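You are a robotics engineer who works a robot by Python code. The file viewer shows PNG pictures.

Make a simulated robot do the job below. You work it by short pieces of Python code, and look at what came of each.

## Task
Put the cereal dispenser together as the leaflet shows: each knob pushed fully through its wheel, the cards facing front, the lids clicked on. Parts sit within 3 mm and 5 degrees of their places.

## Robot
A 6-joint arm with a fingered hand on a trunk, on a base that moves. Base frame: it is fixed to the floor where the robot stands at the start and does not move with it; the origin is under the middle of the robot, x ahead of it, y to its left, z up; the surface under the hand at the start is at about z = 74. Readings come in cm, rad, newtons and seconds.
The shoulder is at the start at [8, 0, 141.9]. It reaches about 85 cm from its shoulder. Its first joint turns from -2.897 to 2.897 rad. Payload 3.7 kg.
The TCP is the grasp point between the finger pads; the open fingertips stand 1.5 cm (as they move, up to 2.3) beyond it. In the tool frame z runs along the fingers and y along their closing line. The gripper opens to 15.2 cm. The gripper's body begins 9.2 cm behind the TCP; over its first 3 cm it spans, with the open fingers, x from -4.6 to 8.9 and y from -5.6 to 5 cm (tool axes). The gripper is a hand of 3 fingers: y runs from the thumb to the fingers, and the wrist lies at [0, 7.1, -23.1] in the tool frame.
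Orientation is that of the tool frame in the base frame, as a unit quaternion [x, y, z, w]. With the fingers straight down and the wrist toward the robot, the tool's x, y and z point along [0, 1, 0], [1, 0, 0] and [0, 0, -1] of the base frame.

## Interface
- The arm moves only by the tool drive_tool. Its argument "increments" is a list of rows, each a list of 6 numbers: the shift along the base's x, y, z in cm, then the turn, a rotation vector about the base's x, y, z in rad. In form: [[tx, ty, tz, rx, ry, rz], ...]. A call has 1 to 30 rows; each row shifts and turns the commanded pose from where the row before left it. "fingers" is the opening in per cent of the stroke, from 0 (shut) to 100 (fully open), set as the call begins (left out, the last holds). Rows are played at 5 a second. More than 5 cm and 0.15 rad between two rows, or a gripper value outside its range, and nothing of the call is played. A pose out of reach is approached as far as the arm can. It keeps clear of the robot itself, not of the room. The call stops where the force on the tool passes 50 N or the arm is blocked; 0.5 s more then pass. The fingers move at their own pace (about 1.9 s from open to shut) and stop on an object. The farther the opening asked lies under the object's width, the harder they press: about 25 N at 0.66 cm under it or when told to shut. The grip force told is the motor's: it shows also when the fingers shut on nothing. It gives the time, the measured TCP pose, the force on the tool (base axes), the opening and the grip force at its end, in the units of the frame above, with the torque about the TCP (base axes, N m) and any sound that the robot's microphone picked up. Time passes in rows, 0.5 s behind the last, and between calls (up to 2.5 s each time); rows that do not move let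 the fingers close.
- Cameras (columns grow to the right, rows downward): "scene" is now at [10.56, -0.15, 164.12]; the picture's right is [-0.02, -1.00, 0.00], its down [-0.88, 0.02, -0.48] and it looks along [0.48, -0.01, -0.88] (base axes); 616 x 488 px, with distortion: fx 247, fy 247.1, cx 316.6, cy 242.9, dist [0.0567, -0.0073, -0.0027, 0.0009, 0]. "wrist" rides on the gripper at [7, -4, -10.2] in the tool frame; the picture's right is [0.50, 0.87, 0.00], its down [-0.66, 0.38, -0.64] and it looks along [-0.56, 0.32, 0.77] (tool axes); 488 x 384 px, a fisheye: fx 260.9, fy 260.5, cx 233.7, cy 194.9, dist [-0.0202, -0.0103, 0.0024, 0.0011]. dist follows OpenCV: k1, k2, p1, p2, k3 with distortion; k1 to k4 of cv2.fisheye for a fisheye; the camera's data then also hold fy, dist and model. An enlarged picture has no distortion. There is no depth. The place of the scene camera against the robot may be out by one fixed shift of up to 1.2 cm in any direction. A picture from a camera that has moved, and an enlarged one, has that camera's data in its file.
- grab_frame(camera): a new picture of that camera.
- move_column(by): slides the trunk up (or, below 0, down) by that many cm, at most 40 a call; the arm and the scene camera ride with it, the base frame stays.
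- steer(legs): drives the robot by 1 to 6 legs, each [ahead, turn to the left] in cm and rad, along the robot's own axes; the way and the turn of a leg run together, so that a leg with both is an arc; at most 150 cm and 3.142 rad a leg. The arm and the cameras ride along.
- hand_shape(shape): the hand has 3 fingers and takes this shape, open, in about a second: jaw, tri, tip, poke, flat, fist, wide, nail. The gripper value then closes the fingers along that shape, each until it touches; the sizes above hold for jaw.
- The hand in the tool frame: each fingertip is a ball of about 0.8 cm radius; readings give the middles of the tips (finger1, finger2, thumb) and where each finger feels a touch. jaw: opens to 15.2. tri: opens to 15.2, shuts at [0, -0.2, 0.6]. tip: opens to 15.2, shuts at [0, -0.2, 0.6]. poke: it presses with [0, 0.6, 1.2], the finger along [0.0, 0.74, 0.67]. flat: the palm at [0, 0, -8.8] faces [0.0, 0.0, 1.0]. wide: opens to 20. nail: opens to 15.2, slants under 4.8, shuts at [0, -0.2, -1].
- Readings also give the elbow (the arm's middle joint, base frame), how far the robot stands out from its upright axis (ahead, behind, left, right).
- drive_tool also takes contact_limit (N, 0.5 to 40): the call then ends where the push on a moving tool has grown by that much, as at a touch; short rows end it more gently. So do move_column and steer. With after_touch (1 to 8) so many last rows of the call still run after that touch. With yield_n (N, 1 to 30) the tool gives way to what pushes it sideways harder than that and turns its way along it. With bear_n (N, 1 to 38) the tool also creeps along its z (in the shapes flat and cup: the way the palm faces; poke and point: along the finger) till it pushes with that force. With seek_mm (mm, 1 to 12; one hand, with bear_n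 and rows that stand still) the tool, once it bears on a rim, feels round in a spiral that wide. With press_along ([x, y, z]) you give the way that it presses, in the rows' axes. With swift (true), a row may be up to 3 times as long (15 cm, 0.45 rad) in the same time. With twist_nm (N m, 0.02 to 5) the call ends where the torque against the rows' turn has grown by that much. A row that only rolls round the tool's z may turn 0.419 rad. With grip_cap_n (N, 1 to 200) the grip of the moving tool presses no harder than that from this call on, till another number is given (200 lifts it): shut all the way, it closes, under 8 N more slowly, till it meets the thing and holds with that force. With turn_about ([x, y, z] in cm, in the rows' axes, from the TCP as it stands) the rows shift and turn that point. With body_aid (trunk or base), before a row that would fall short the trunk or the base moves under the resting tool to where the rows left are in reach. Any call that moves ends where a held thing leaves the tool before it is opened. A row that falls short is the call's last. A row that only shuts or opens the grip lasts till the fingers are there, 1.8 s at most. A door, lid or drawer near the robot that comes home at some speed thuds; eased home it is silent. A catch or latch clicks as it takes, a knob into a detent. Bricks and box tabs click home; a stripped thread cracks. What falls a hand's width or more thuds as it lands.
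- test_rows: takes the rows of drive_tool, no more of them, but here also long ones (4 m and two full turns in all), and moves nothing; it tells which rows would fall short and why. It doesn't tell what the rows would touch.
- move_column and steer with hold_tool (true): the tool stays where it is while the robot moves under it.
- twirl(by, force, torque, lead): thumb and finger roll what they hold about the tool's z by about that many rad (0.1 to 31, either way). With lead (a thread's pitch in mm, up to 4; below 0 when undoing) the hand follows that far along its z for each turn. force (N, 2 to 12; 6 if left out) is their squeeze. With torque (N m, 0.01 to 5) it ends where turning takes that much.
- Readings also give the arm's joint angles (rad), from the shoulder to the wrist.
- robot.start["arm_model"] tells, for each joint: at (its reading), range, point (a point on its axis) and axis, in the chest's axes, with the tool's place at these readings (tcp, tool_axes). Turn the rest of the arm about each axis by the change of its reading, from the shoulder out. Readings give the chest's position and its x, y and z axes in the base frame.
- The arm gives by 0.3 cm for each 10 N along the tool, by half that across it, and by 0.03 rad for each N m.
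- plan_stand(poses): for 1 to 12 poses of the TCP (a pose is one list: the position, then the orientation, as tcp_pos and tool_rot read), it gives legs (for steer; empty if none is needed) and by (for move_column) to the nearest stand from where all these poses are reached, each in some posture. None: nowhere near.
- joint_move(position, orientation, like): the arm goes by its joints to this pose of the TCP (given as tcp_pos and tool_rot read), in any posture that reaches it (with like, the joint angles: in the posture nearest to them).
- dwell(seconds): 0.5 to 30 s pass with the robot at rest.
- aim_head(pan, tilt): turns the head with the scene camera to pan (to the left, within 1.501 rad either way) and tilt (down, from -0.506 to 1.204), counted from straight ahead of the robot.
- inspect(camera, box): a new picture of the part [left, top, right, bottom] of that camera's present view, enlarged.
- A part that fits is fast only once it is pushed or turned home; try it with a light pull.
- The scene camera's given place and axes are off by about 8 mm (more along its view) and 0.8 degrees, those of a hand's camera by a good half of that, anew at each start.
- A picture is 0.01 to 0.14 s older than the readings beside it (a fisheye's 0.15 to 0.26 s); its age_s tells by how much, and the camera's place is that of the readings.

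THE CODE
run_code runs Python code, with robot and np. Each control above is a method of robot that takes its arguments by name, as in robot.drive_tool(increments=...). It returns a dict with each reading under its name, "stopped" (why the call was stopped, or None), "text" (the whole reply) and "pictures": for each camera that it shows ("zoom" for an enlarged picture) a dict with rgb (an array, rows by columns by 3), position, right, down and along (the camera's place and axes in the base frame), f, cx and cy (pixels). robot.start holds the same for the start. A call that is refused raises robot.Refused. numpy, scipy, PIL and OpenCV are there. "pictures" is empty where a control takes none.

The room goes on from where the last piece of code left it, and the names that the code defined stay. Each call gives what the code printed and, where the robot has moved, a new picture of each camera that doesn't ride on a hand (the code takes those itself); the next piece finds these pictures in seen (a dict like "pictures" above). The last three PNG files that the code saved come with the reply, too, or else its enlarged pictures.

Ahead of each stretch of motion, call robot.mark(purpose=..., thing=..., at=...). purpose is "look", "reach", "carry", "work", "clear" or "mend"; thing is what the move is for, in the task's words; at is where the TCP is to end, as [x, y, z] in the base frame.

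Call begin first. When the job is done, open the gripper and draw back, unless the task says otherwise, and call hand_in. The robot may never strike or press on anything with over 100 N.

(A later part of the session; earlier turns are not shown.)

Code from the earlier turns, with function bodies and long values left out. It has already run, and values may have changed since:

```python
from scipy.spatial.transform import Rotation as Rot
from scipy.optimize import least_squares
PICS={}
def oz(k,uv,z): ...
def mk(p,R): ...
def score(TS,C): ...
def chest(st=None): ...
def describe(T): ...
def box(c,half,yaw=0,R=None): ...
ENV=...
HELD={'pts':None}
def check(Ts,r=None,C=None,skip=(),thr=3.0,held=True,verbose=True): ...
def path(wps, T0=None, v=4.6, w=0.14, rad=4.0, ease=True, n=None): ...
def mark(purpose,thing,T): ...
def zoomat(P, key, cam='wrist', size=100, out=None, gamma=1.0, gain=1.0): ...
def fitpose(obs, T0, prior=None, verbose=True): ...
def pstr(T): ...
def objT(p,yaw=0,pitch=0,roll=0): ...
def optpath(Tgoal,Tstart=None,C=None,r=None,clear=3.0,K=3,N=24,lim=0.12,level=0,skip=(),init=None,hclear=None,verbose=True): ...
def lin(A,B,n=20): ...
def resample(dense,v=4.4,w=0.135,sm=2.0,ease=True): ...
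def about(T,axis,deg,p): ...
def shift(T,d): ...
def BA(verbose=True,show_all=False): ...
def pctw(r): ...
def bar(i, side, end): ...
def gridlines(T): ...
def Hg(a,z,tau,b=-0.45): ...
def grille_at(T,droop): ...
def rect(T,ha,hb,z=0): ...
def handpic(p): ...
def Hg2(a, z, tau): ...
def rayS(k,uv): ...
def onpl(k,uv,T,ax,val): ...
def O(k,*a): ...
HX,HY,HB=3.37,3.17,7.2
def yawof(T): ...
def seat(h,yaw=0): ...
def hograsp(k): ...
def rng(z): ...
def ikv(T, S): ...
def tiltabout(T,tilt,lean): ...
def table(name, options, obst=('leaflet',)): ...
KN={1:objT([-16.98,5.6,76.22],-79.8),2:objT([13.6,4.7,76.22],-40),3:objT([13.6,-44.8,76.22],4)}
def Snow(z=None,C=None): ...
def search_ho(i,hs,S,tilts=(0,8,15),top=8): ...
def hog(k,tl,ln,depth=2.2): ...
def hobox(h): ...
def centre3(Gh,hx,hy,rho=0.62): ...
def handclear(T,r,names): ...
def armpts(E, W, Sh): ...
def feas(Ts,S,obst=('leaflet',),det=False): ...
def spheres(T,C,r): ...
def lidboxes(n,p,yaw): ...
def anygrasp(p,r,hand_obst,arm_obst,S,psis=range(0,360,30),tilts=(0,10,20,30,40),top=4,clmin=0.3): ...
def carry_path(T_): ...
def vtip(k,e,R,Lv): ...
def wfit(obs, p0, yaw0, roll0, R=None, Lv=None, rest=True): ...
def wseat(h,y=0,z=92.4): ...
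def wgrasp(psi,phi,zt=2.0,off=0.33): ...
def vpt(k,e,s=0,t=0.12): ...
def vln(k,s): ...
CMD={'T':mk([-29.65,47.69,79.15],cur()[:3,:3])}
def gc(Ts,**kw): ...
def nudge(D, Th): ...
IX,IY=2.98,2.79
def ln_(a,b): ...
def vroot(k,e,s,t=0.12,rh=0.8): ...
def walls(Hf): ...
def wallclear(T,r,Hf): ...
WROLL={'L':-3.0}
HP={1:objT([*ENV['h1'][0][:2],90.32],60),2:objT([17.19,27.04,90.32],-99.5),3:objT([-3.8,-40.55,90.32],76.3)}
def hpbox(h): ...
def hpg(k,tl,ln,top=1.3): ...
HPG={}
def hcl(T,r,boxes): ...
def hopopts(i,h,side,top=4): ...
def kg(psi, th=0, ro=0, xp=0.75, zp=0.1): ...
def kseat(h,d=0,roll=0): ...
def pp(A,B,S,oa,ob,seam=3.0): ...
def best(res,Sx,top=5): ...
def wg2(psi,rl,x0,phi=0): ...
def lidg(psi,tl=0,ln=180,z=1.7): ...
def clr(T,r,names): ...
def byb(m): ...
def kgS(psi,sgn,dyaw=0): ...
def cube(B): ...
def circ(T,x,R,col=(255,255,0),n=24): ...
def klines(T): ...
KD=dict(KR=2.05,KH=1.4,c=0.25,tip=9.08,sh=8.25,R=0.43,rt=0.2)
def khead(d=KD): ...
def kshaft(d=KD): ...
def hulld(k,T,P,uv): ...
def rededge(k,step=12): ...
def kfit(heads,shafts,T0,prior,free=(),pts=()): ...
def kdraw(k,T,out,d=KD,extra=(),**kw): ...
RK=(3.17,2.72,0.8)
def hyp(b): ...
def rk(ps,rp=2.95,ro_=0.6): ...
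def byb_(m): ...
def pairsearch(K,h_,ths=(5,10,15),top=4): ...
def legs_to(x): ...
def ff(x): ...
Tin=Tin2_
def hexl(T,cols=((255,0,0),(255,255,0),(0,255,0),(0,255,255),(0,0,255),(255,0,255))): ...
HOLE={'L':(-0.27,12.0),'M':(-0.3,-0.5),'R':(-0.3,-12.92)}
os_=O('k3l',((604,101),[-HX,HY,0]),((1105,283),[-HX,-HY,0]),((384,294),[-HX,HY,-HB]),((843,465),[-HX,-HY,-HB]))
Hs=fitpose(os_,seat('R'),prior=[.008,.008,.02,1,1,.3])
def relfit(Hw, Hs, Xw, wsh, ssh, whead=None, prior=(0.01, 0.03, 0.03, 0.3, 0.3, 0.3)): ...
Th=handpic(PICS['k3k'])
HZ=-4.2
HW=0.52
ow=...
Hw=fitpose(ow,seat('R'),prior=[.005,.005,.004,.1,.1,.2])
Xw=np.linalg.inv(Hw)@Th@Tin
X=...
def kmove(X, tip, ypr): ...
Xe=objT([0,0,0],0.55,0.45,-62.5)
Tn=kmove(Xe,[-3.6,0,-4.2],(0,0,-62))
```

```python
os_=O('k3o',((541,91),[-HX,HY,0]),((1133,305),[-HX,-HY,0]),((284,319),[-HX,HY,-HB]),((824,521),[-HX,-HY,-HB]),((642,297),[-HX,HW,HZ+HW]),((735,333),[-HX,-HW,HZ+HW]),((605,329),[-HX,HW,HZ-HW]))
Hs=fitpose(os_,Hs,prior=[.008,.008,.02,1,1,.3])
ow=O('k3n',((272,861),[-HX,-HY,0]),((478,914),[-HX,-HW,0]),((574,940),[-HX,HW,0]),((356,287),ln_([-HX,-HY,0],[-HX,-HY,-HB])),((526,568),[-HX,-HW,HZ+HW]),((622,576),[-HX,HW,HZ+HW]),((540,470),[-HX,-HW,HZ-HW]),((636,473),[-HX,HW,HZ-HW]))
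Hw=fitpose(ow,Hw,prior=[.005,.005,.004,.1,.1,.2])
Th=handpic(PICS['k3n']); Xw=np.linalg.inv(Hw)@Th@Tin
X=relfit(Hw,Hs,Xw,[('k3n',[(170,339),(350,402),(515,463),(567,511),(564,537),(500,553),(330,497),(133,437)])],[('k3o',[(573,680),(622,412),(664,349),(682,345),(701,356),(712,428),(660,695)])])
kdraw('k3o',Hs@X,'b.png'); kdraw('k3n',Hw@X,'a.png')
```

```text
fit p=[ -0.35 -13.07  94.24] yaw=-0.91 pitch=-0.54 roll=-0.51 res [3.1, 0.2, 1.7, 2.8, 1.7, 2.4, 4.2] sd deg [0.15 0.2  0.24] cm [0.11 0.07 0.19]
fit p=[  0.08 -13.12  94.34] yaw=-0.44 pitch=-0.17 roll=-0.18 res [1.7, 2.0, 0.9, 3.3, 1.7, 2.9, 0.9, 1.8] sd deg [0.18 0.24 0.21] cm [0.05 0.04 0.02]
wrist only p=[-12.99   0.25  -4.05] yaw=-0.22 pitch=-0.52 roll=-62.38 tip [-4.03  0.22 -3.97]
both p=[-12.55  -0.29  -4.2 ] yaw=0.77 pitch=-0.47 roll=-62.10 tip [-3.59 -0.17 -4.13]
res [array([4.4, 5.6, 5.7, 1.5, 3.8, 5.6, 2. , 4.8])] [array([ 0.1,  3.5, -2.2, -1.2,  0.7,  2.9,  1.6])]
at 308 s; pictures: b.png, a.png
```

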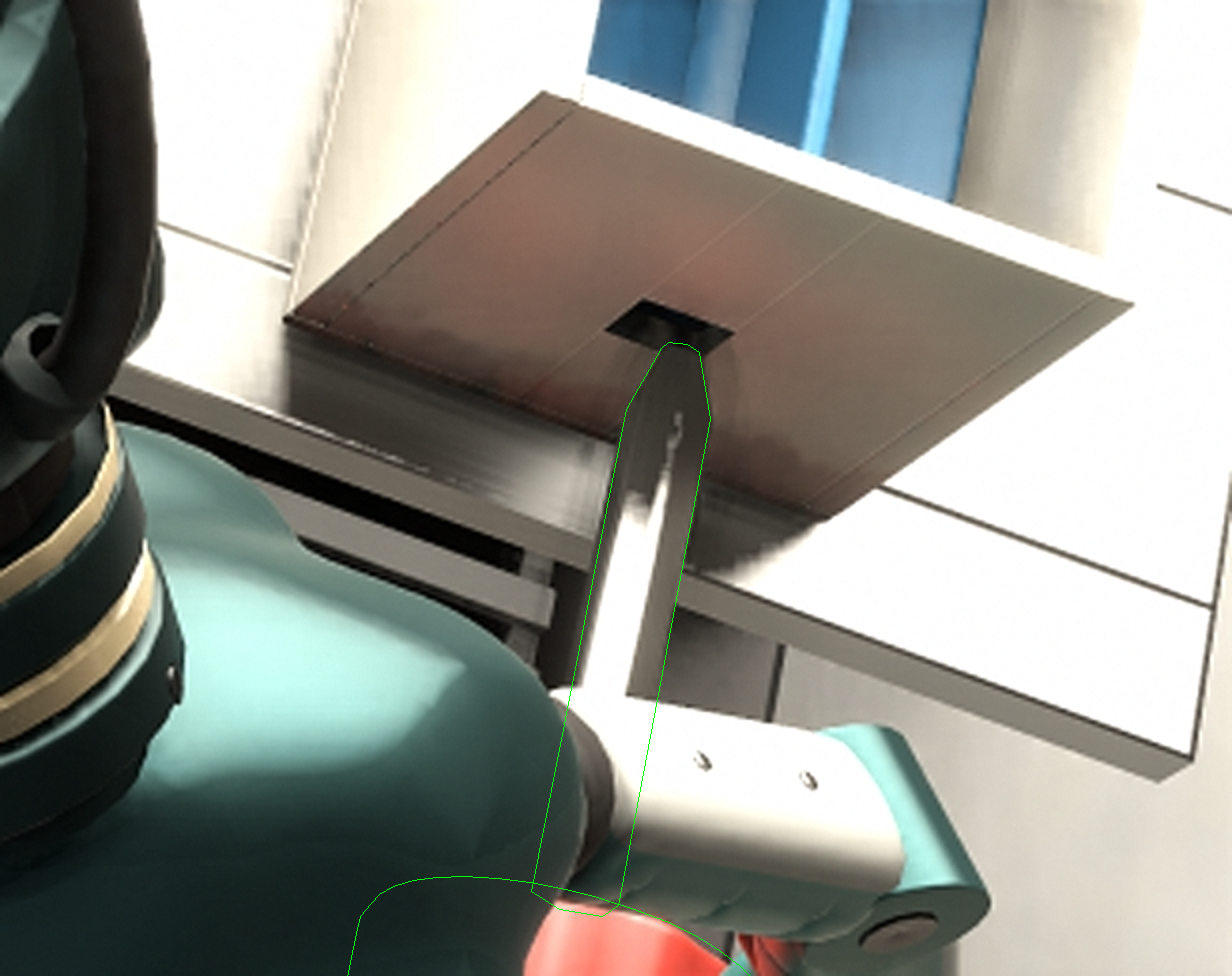

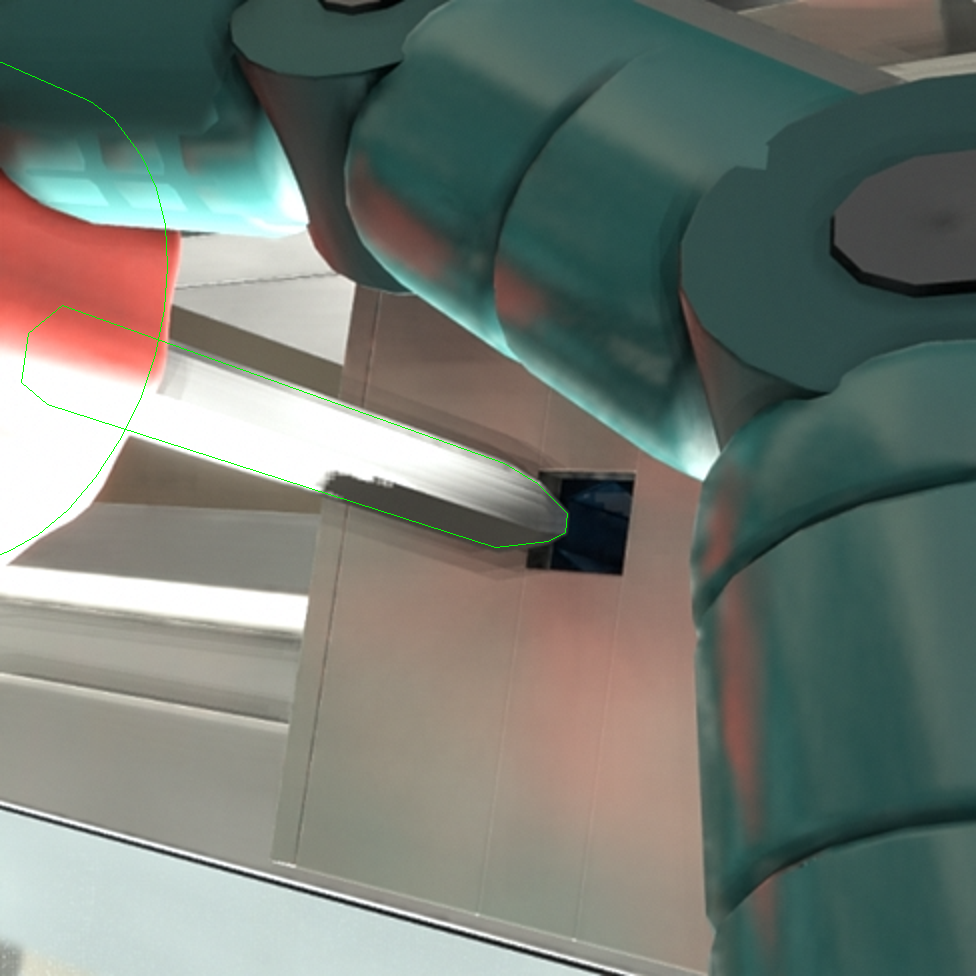

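```python
Xe=objT([0,0,0],0.3,-0.45,-62.2); Xe[:3,3]=np.array([-3.6,-0.15,-4.12])-Xe[:3,0]*KD['tip']
Tl_=[kmove(Xe,[x_,0,-4.2],(0,0,r_)) for x_,r_ in ((-3.2,-60),(-2.7,-57.5),(-2.2,-56),(-1.7,-55.5),(-1.2,-55.5),(-0.6,-55.5))]
print([(round(score(T_,chest())[0],2),clr(T_,RK,['leaflet'])) for T_ in Tl_])
mark('work','knob for the right wheel',shift(Tl_[-1],[4.3,0,0]))
res=gc(Tl_,hold=2,contact_limit=5)
zoomat([-5.0,-12.9,90.3],'k3p',size=170,out='a.png',gamma=0.8)
zoomat([-4,-12.9,91],'k3q',cam='scene',size=60,out='b.png',gamma=0.9)
```

```text
[(np.float64(0.17), {'leaflet': (1.36, 'fing2', 5)}), (np.float64(0.16), {}), (np.float64(0.16), {}), (np.float64(0.16), {}), (np.float64(0.17), {}), (np.float64(0.17), {})]
t=310.4 p=[-11.56 -12.28  90.87] psi=3.9 tilt=37.4 lean=110 F=[-0.9  0.6 -0.4] M=[-0.02  0.    0.03] w=2.16 g=15.2 stop=None
   q [0.73, 0.414, 0.0, 1.11, -0.714, -1.834, -0.225] base [-57.6  11.3 145. ] 24.5 tips [[2.62, 1.52, 0.49], [-2.24, 1.3, 0.51], [0.06, -0.28, 0.39]] ['mean force: [-0.21, -0.08, -0.29]', 'touch: [[2.11, 1.49, 0.6], [-1.74, 1.31, 0.75], [-0.07, 0.26, 0.65]]', "joints allow a turn about the tool's z of: [3.316, -2.618]", 'stops so far: 3']
   meas-cmd [ 0.1  -0.11  0.09] [0.25 0.09 0.24]
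at 310 s; pictures: scene, a.png, b.png
```

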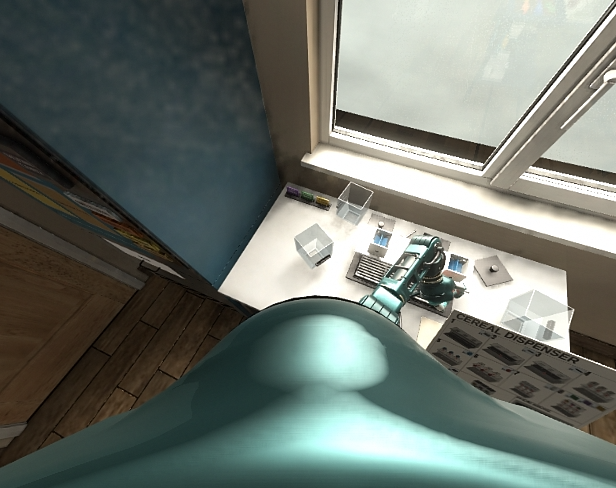

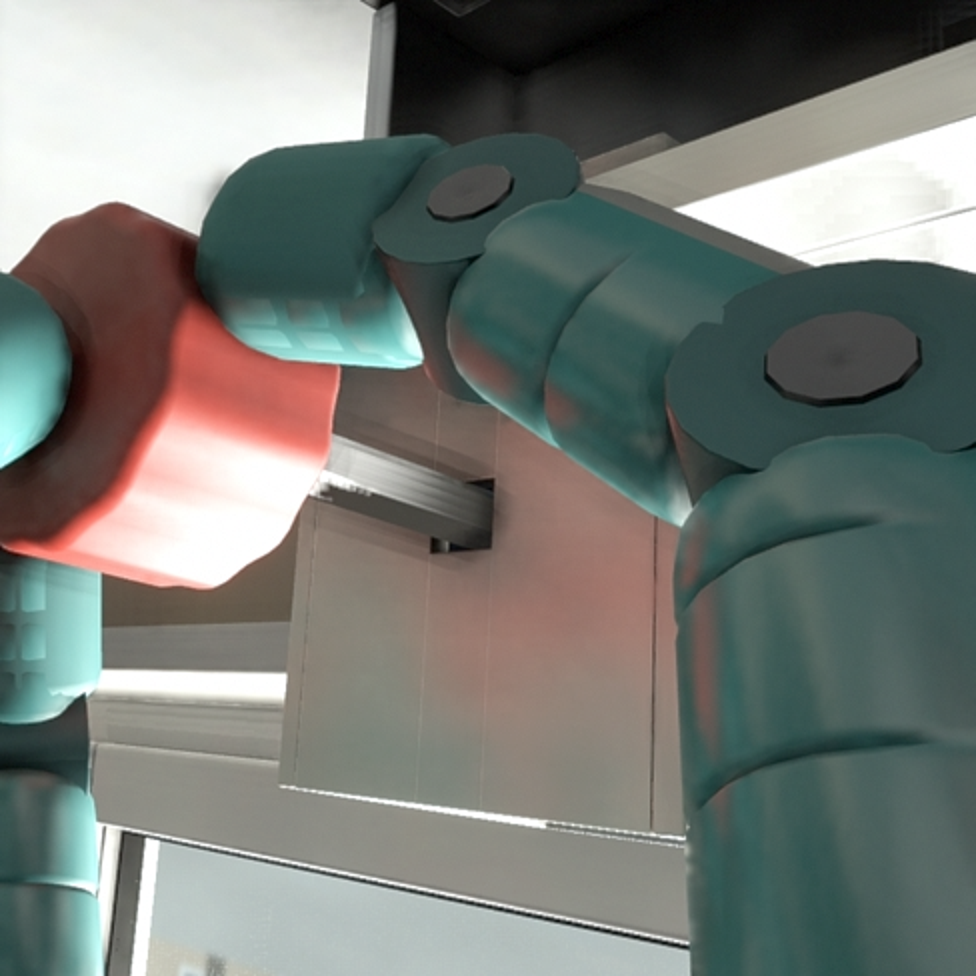

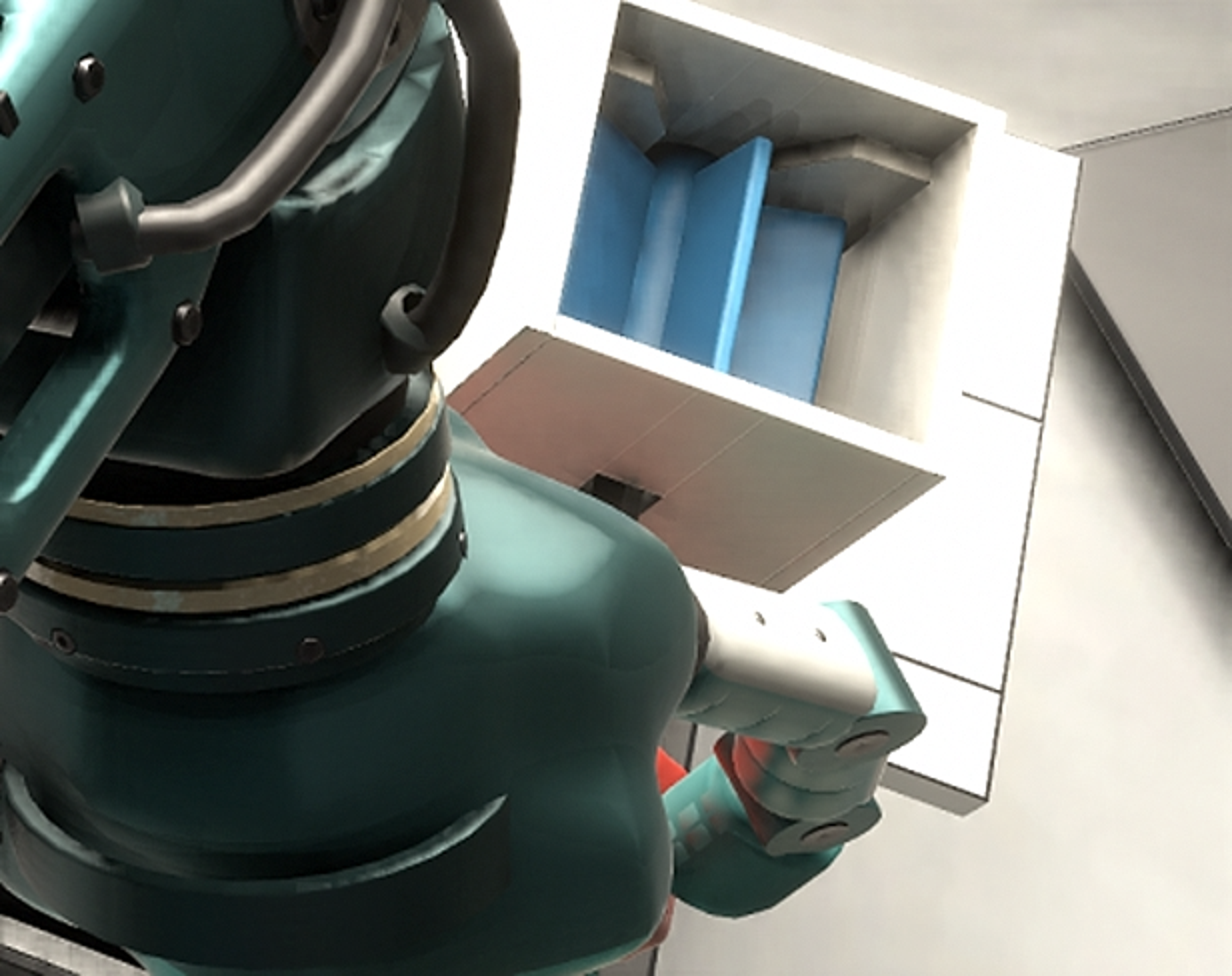

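```python
Tl_=[kmove(objT(np.array([-0.6,0,-4.2])-[KD['tip'],0,0],0,0,-55.5),[x_,-0.01*(x_+.6),-4.2],(0,0,-55.5)) for x_ in (0.3,1.2,2.0,2.6,3.0,3.3,3.55,3.75,3.9,4.05)]
print([round(score(T_,chest())[0],2) for T_ in Tl_])
res=gc(Tl_,hold=2,contact_limit=5)
zoomat([-4.5,-12.9,90.3],'k3r',size=200,out='a.png',gamma=0.8)
zoomat([-2,-12.9,91],'k3s',cam='scene',size=70,out='b.png',gamma=0.9)
```

```text
[np.float64(0.19), np.float64(0.2), np.float64(0.22), np.float64(0.23), np.float64(0.24), np.float64(0.25), np.float64(0.24), np.float64(0.23), np.float64(0.22), np.float64(0.2)]
t=313.8 p=[ -7.15 -12.32  90.8 ] psi=3.7 tilt=37.4 lean=110 F=[-3.2 -1.2  0.1] M=[-0.03 -0.01 -0.08] w=2.22 g=15.2 stop=None
   q [0.702, 0.604, 0.0, 0.77, -0.684, -1.74, -0.101] base [-57.7  11.2 144.9] 24.5 tips [[2.62, 1.52, 0.49], [-2.24, 1.3, 0.51], [-0.02, -0.41, 0.38]] ['mean force: [-4.0, -1.16, 0.24]', 'touch: [[2.07, 1.47, 0.63], [-1.78, 1.27, 0.71], [0.02, 0.2, 0.54]]', "joints allow a turn about the tool's z of: [3.316, -2.618]", 'stops so far: 3']
   meas-cmd [-0.14 -0.09  0.02] [ 0.23  0.16 -0.05]
at 314 s; pictures: scene, a.png, b.png
```

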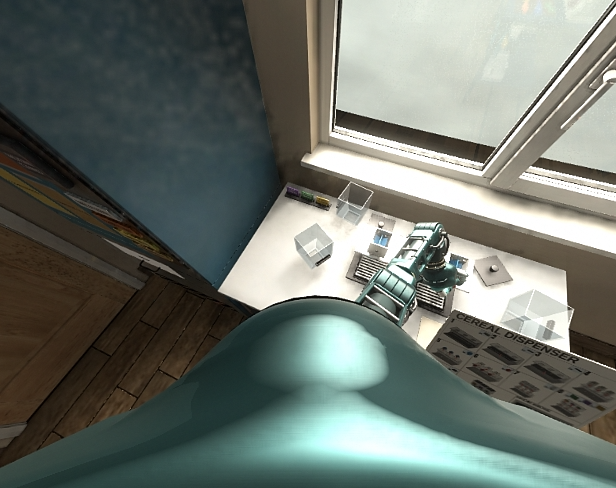

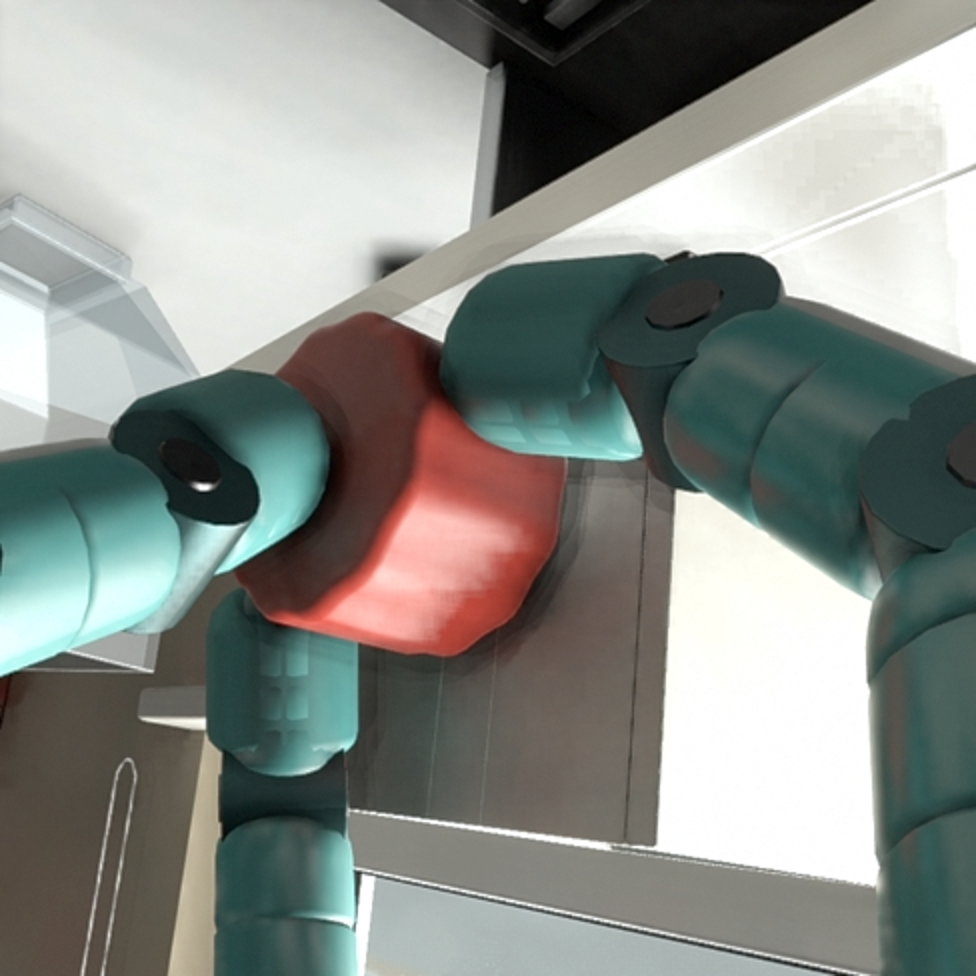

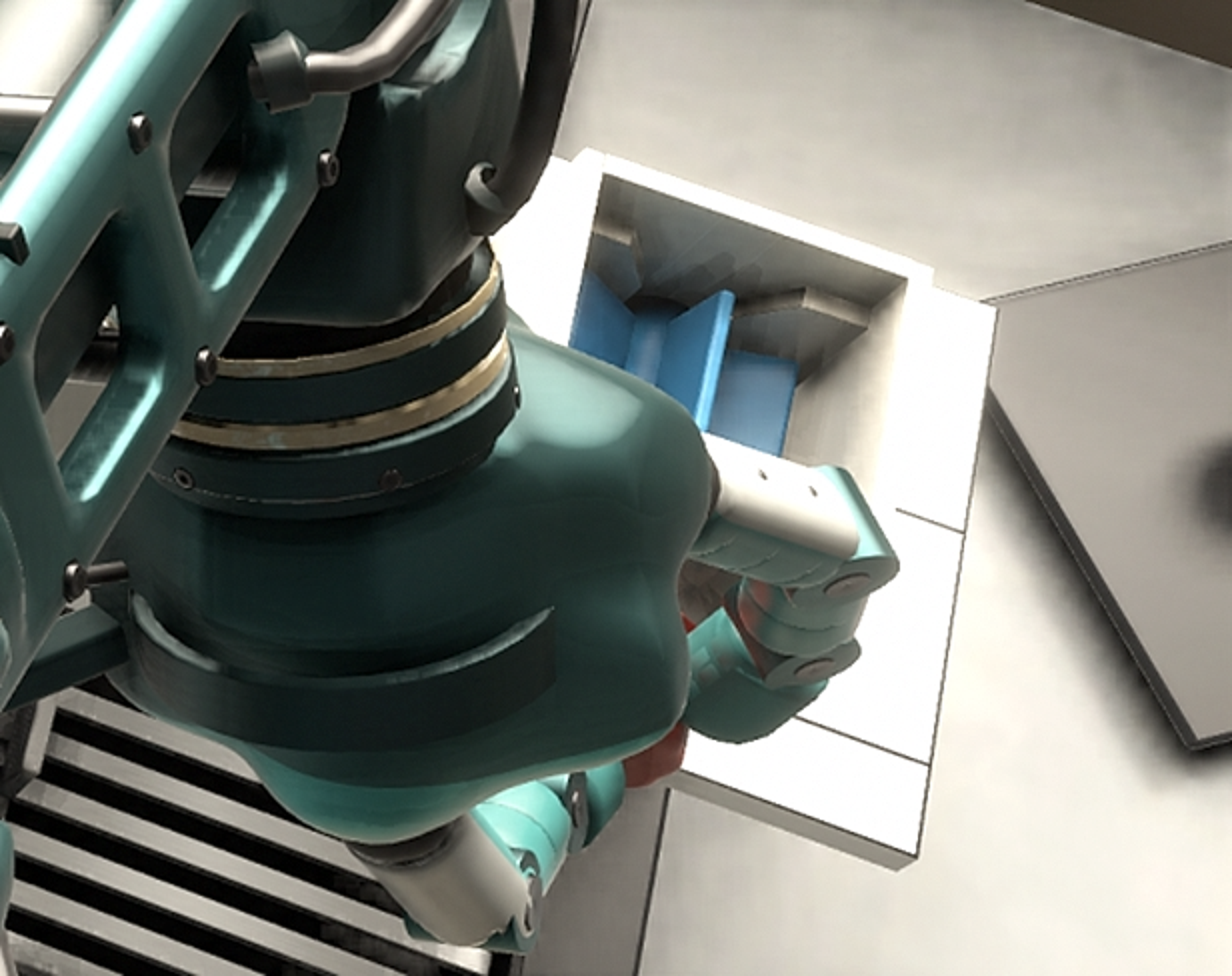

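```python
for k_,pts_ in (('k3q',[(622,2),(976,125)]),('k3s',[(604,173),(908,279)])): print([oz(k_,uv,94.24) for uv in pts_])
print(oz('k3q',(986,801),87.11),oz('k3s',(917,857),87.11))
Th=handpic(PICS['k3r'])
ow=O('k3r',((655,846),[-HX,HY,0]),((624,843),[-HX,IY,0]),((480,826),[-HX,HW,0]),((427,820),[-HX,-HW,0]),((672,500),ln_([-HX,HY,0],[-HX,HY,-HB])),((870,885),ln_([-HX,HY,0],[HX,HY,0])),((440,690),ln_([-HX,-HW,0],[-HX,-HW,-HB])))
Hw2=fitpose(ow,Hw,prior=[.005,.005,.005,.3,.1,.1])
hp_=[(280,375),(320,332),(370,312),(410,328),(563,465),(558,525),(530,590),(490,635),(450,655),(360,642),(280,626),(240,582)]
Tw_,_=kfit([('k3r',np.array(hp_,float))],[],Th@Tin,[.005,.01,.01,.1,.1,.1])
print(pstr(np.linalg.inv(Hw2)@Tw_),'seat x',-HX-1.87)
```

```text
[array([  2.662, -10.275,  94.24 ]), array([  2.618, -15.826,  94.24 ])]
[array([  2.669, -10.274,  94.24 ]), array([  2.614, -15.846,  94.24 ])]
[ -5.072 -20.516  87.11 ] [ -5.059 -20.536  87.11 ]
fit p=[ -0.22 -13.    94.48] yaw=-0.69 pitch=-0.26 roll=-0.22 res [2.6, 0.5, 0.9, 1.2, 0.3, 1.5, 1.4] sd deg [0.22 0.22 0.26] cm [0.07 0.07 0.02]
knob p=[ -5.49 -12.76  90.38] yaw=-0.94 pitch=0.16 roll=-55.60 {} sd [0.3 0.6 0.6] [0.05 0.03 0.06] head res [1.4] shaft []
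p=[-5.29  0.2  -4.08] yaw=-0.24 pitch=0.42 roll=-55.38 seat x -5.24
at 314 s; pictures: none, as the robot has not moved
```

```python
print(len(HPG),list(HPG)[:40]); print({i:pstr(HP[i]) for i in HP})
for i in (1,2,3):
    for h_,side in (('M',0),('R',1),('L',-1),('R',0),('L',0)):
        try: hopopts(i,h_,side,top=3)
        except Exception as e: print(i,h_,side,'err',e)
```

```text
204 [(0, 0, 0), (0, 10, 0), (0, 10, 30), (0, 10, 60), (0, 10, 90), (0, 10, 120), (0, 10, 150), (0, 10, 180), (0, 10, 210), (0, 10, 240), (0, 10, 270), (0, 10, 300), (0, 10, 330), (0, 20, 150), (0, 20, 180), (0, 20, 210), (0, 30, 180), (1, 0, 0), (1, 10, 0), (1, 10, 30), (1, 10, 60), (1, 10, 90), (1, 10, 120), (1, 10, 150), (1, 10, 180), (1, 10, 210), (1, 10, 240), (1, 10, 270), (1, 10, 300), (1, 10, 330), (1, 20, 60), (1, 20, 90), (1, 20, 120), (1, 30, 90), (2, 0, 0), (2, 10, 0), (2, 10, 30), (2, 10, 60), (2, 10, 90), (2, 10, 120)]
{1: 'p=[-7.87 34.5  90.32] yaw=60.00 pitch=0.00 roll=0.00', 2: 'p=[17.19 27.04 90.32] yaw=-99.50 pitch=0.00 roll=0.00', 3: 'p=[ -3.8  -40.55  90.32] yaw=76.30 pitch=0.00 roll=0.00'}
h 1 -> M neighbour side 0
     (0.59, (4, 20, 150), [15.0, -20.0], 138.0, 147.5, 'b -25.0..30.0')
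     (0.58, (4, 30, 180), [5.0, -20.0], 133.0, 147.5, 'b -30.0..30.0')
     (0.57, (8, 30, 180), [-10.0, 10.0], 128.0, 147.5, 'b -25.0..40.0')
h 1 -> R neighbour side 1
     (0.55, (3, 10, 150), [20.0, 10.0], 147.5, 147.5, 'b -15.0..35.0')
     (0.52, (7, 10, 180), [20.0, -50.0], 143.0, 147.5, 'b -20.0..30.0')
     (0.51, (7, 10, 210), [5.0, -50.0], 128.0, 147.5, 'b -20.0..25.0')
h 1 -> L neighbour side -1
     (0.4, (5, 30, 90), [0.0, 40.0], 143.0, 147.5, 'b -15.0..45.0')
     (0.4, (5, 20, 120), [-5.0, 40.0], 143.0, 147.5, 'b -25.0..15.0')
     (0.34, (5, 20, 90), [5.0, 10.0], 147.5, 147.5, 'b -20.0..45.0')
h 1 -> R neighbour side 0
     (0.67, (4, 20, 150), [0.0, 40.0], 138.0, 147.5, 'b -25.0..30.0')
     (0.66, (4, 30, 180), [-5.0, 40.0], 133.0, 147.5, 'b -30.0..30.0')
     (0.62, (4, 20, 180), [0.0, 40.0], 138.0, 147.5, 'b -25.0..35.0')
h 1 -> L neighbour side 0
     (0.57, (8, 30, 180), [-10.0, 10.0], 128.0, 147.5, 'b -25.0..40.0')
     (0.54, (8, 20, 150), [-5.0, 10.0], 133.0, 147.5, 'b -20.0..45.0')
     (0.54, (6, 10, 150), [45.0, 10.0], 147.5, 147.5, 'b 20.0..45.0')
h 2 -> M neighbour side 0
h 2 -> R neighbour side 1
h 2 -> L neighbour side -1
h 2 -> R neighbour side 0
h 2 -> L neighbour side 0
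h 3 -> M neighbour side 0
     (0.2, (9, 30, 90), [-20.0, 10.0], 143.0, 147.5, 'b -25.0..0.0')
     (0.18, (9, 20, 90), [-30.0, 10.0], 147.5, 138.0, 'b -30.0..-10.0')
     (0.13, (9, 20, 120), [-35.0, 40.0], 143.0, 143.0, 'b -35.0..-25.0')
h 3 -> R neighbour side 1
     (0.16, (7, 10, 90), [-20.0, -20.0], 143.0, 147.5, 'b -30.0..-15.0')
     (0.14, (7, 10, 60), [-20.0, -20.0], 143.0, 147.5, 'b -30.0..-15.0')
     (0.13, (7, 10, 120), [-25.0, 10.0], 143.0, 147.5, 'b -25.0..-25.0')
h 3 -> L neighbour side -1
     (0.14, (9, 30, 90), [-5.0, 10.0], 133.0, 147.5, 'b -15.0..0.0')
     (0.12, (9, 20, 90), [-20.0, 10.0], 143.0, 133.0, 'b -20.0..-10.0')
     (0.08, (9, 20, 120), [-25.0, 10.0], 143.0, 133.0, 'b -25.0..-25.0')
h 3 -> R neighbour side 0
     (0.21, (9, 20, 90), [-35.0, -20.0], 147.5, 143.0, 'b -35.0..-20.0')
     (0.17, (9, 30, 90), [-20.0, -50.0], 147.5, 147.5, 'b -35.0..-10.0')
     (0.16, (7, 10, 90), [-20.0, -20.0], 143.0, 147.5, 'b -30.0..-15.0')
h 3 -> L neighbour side 0
     (0.14, (9, 30, 90), [-5.0, 10.0], 133.0, 147.5, 'b -15.0..0.0')
     (0.12, (9, 20, 90), [-20.0, 10.0], 143.0, 133.0, 'b -20.0..-10.0')
     (0.1, (8, 10, 120), [-30.0, 10.0], 143.0, 133.0, 'b -30.0..-30.0')
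at 314 s; pictures: none, as the robot has not moved
```

```python
HELD['pts']=None; Tin_k3=Tin
def kbox(h): return box([HOLE[h][0]-HX-1.87,HOLE[h][1],90.15],[1.35,1.9,1.9],0)
ENV['KR']=kbox('R'); WROLL['R']=4.5
Gk=kg(120,11,20,0.3,0.2); Tk=KN[1]@Gk; Tpre=shift(Tk,-4.5*Tk[:3,2])
print(describe(Tk),score(Tk,chest()),clr(Tk,3.8,['table','trayF','base','grille','leaflet','leaffoot','top']))
for rr_ in (-57.4,2.6):
    Tl_=[kseat('M',d_,rr_)@kg(120,12.6,20,0.05,0.2) for d_ in (7.8,4,0)]
    print(rr_,[(round(score(T_,chest())[0],2),clr(T_,rk(120),['leaflet','HL','HM','HR','top','KR'])) for T_ in Tl_],score(Tl_[0],chest())[1].round(2))
T0_=CMD['T']; T1_=shift(T0_,[-0.35,0,0]); T2_=shift(T1_,-3.6*T0_[:3,2]+[-0.8,0,0])
print(clr(T1_,3.6,['HR','top','HM']),score(T2_,chest())[0])
D_=optpath(Tpre,Tstart=T2_,r=3.8,clear=3,K=3); Ts_=resample(lin(T1_,T2_,10)+D_[1:],sm=2.0); check(Ts_,r=3.8,thr=3)
for T_ in Ts_: print(describe(T_))
```

```text
p=[-17.17   6.62  76.67] psi=38.2 tilt=22.7 lean=161 (np.float64(0.5263680859149507), array([ 0.443,  0.087,  0.   ,  1.152, -0.536, -1.481, -0.448])) {'table': (0.45, 'fing2', 0)}
-57.4 [(np.float64(0.53), {}), (np.float64(0.71), {}), (np.float64(0.69), {'HM': (0.56, 'fing2', 2), 'top': (0.98, 'fing1', 0)})] [ 0.3  -0.05  0.    1.51 -1.4  -1.17 -1.69]
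2.6 [(np.float64(0.5), {'leaflet': (-1.67, 'cam', 6)}), (np.float64(0.56), {'leaflet': (-0.39, 'cam', 6)}), (np.float64(0.62), {'HM': (0.53, 'fing1', 3)})] [ 1.01  0.07  0.    1.7   0.06 -1.2  -2.5 ]
{'HR': (0.58, 'fing1', 2), 'top': (0.94, 'fing0', 0), 'HM': (1.15, 'fing0', 5)} 0.08014210094300278
n=9 min margin 0.08 at 1 q=[ 0.641  0.384  0.     1.269 -0.744 -1.927 -0.28 ] maxjump 0.26 end q=[ 0.423 -0.014  0.     1.442 -0.531 -1.653 -0.528] clear: {'top': (2.79, 'fing0', 0), 'HM': (1.37, 'fing0', 0), 'HR': (1.81, 'fing1', 0), 'KR': (1.45, 'fing1', 0), 'k1': (2.04, 'fing2', 8)}
p=[ -8.3  -10.96  92.52] psi=3.8 tilt=37.7 lean=110
p=[-9.69 -8.93 93.95] psi=7.5 tilt=38.8 lean=115
p=[-11.12  -6.01  92.58] psi=13.5 tilt=37.5 lean=121
p=[-12.41  -3.21  90.07] psi=17.9 tilt=34.0 lean=125
p=[-14.04  -0.6   87.57] psi=22.2 tilt=30.4 lean=130
p=[-16.09   1.97  85.45] psi=27.6 tilt=27.4 lean=138
p=[-17.81   4.5   83.42] psi=33.3 tilt=25.0 lean=149
p=[-18.59   6.38  81.67] psi=36.9 tilt=23.4 lean=157
p=[-18.81   7.19  80.82] psi=38.2 tilt=22.7 lean=161
at 314 s; pictures: none, as the robot has not moved
```

```python
mark('clear','knob for the right wheel',T2_)
res=gc([shift(T0_,[-0.15,0,0]),shift(T0_,[-0.2,0,0]),T1_],r=3.8)
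tp=np.hypot(*np.array(res['fingertips'])[:,:2].T); print(tp)
assert tp.min()>2.5 and tp[:2].min()>3.3
mark('reach','knob for the middle wheel',Tk)
res=gc(Ts_,hold=2)
zoomat((KN[1]@[3,0,0,1])[:3],'k1a',size=200,out='a.png')
Tw_,_=kfit([('k1a',rededge('k1a',8))],[],KN[1],[.01,.01,.01,1,1,.1]); kdraw('k1a',Tw_,'a.png',tips=True)
zoomat([-4,-12.9,91],'k3t',cam='scene',size=55,out='b.png',gamma=0.9); kdraw('k3t',Hs@objT([-HX-1.87,0,HZ],0,0,-55.5),'b.png')
```

```text
t=314.9 p=[ -7.34 -12.34  90.77] psi=4.0 tilt=37.5 lean=110 F=[-0.5  0.7  0.2] M=[0.   0.02 0.01] w=5.45 g=0.0 stop=None
   q [0.705, 0.588, 0.0, 0.799, -0.686, -1.747, -0.115] base [-57.7  11.2 145. ] 24.5 tips [[3.9, 2.3, 0.63], [-3.76, 2.03, 0.56], [0.01, -2.72, 0.64]] ["joints allow a turn about the tool's z of: [3.316, -2.618]", 'stops so far: 3']
   meas-cmd [ 0.01 -0.11 -0.01] [0.15 0.01 0.33]
[4.528 4.273 2.72 ]
t=317.2 p=[-18.73   7.25  80.76] psi=38.3 tilt=22.5 lean=161 F=[-0.2  0.1  0.1] M=[ 0.01 -0.02 -0.01] w=5.96 g=0.1 stop=None
   q [0.426, -0.009, 0.0, 1.429, -0.531, -1.646, -0.527] base [-57.7  11.2 145. ] 24.5 tips [[3.33, 1.93, 0.64], [-3.47, 1.89, 0.6], [0.03, -3.78, 0.62]] ['mean force: [-0.07, 0.14, -0.41]', "joints allow a turn about the tool's z of: [3.665, -2.094]", 'stops so far: 3']
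   meas-cmd [ 0.09  0.05 -0.06] [0.05 0.21 0.09]
knob p=[-16.75   5.49  76.16] yaw=-79.43 pitch=-0.34 roll=-0.01 {} sd [0.6 0.5 0.5] [0.03 0.04 0.04] head res [0.8] shaft []
at 317 s; pictures: scene, a.png, b.png
```

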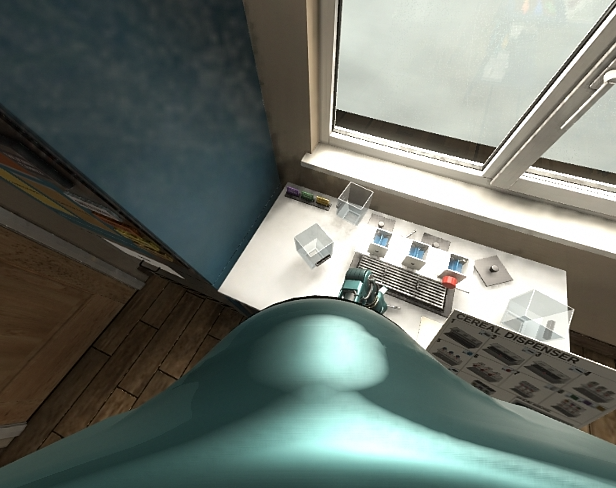

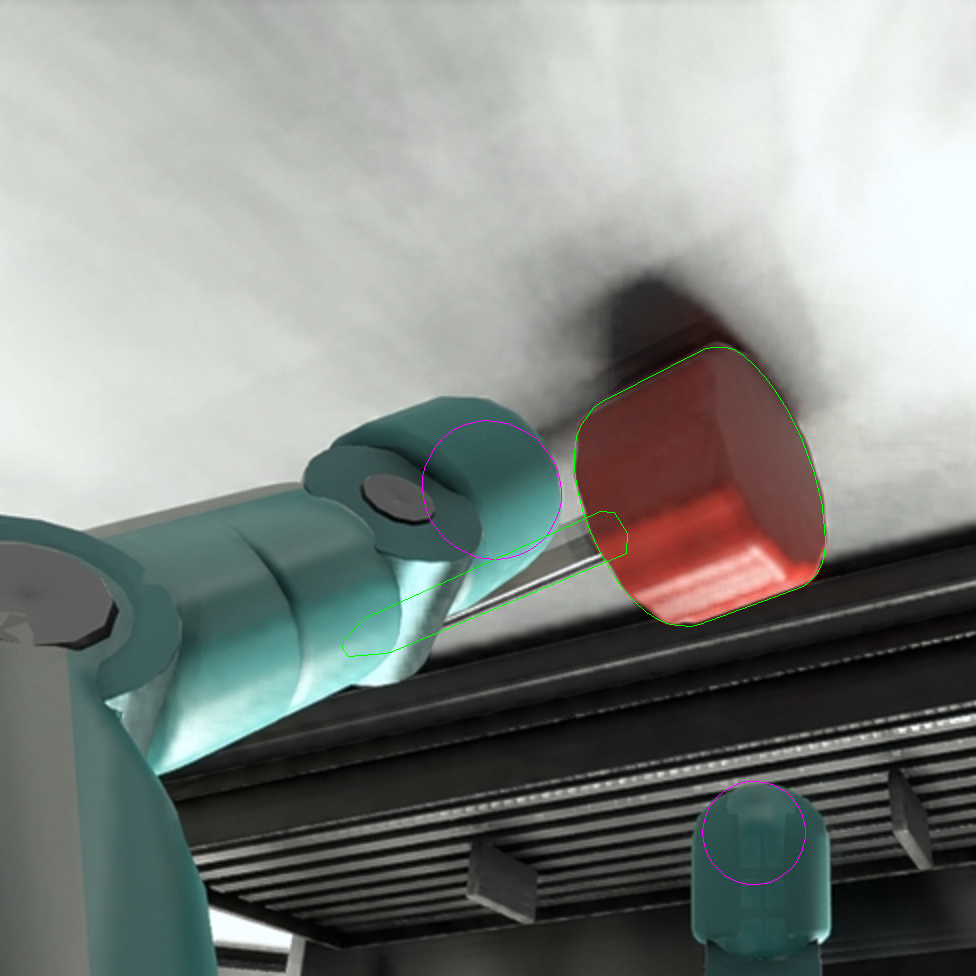

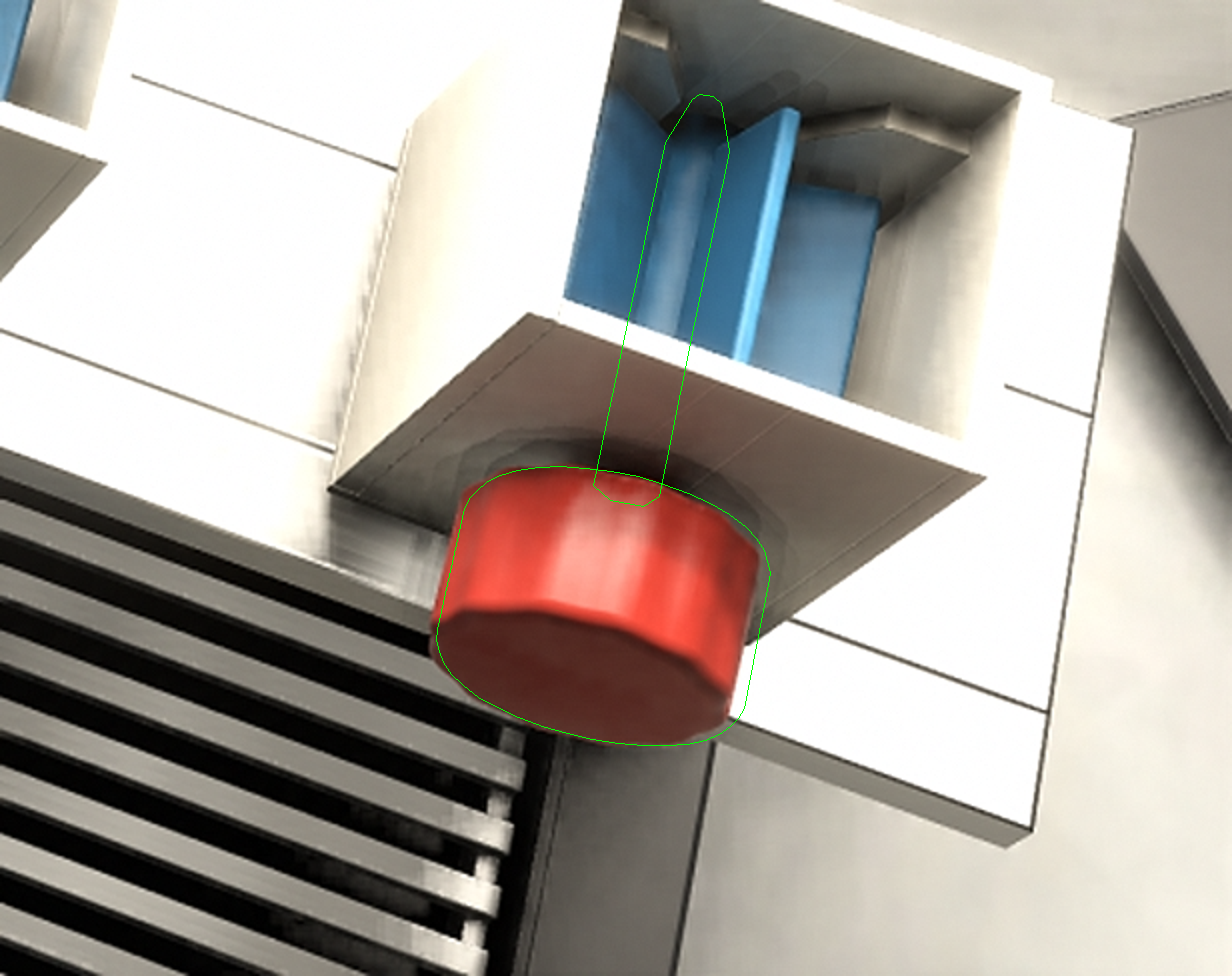

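```python
KN[1]=objT(Tw_[:3,3],-79.6); Th=handpic(PICS['k1a']); Tk=KN[1]@Gk; Tn=nudge(Tk,Th); print(describe(Tn))
res=gc(path([Tn],T0=CMD['T'],n=4))
mark('work','knob for the middle wheel',Tn)
res=gc([Tn]*7,fingers=0,grip_cap_n=15)
zoomat((KN[1]@[3,0,0,1])[:3],'k1b',size=170,out='a.png')
Tw_,_=kfit([('k1b',rededge('k1b',8))],[],KN[1],[.01,.05,.05,1,1,.2]); kdraw('k1b',Tw_,'a.png',tips=True)
Th=handpic(PICS['k1b']); Tin=np.linalg.inv(Th)@Tw_; print(describe(np.linalg.inv(Tin)))
```

```text
p=[-17.21   6.86  76.66] psi=38.4 tilt=22.8 lean=161
t=318.5 p=[-17.07   6.87  76.8 ] psi=38.3 tilt=22.5 lean=161 F=[ 0.4  0.2 -0.3] M=[ 0.02 -0.   -0.02] w=5.96 g=0.0 stop=None
   q [0.436, 0.091, 0.0, 1.148, -0.534, -1.484, -0.443] base [-57.6  11.2 145. ] 24.5 tips [[3.33, 1.93, 0.64], [-3.47, 1.89, 0.6], [0.03, -3.78, 0.62]] ["joints allow a turn about the tool's z of: [5.061, -3.316]", 'stops so far: 3']
   meas-cmd [0.15 0.02 0.14] [ 0.08  0.23 -0.08]
t=321.0 p=[-17.07   6.86  76.82] psi=38.3 tilt=22.5 lean=161 F=[ 0.2 -0.4  0.6] M=[-0.03 -0.01 -0.02] w=3.11 g=10.2 stop=None
   q [0.436, 0.089, 0.0, 1.15, -0.534, -1.485, -0.443] base [-57.6  11.2 145. ] 24.5 tips [[0.59, 0.24, 0.62], [-2.53, 1.53, 0.67], [-0.01, -3.0, 0.64]] ['mean force: [0.06, 0.15, 0.28]', 'touch: [[0.1, 0.02, 0.71], [-2.35, 0.91, 0.62], [-0.27, -2.36, 0.77]]', "joints allow a turn about the tool's z of: [5.061, -3.316]", 'stops so far: 3']
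   meas-cmd [0.14 0.   0.16] [ 0.08  0.23 -0.08]
knob p=[-17.63   5.83  76.5 ] yaw=-87.16 pitch=-9.21 roll=0.60 {} sd [0.6 0.4 0.7] [0.02 0.03 0.03] head res [5.7] shaft []
p=[-0.93  0.37  0.42] psi=123.7 tilt=20.3 lean=-89
at 321 s; pictures: scene, a.png
```

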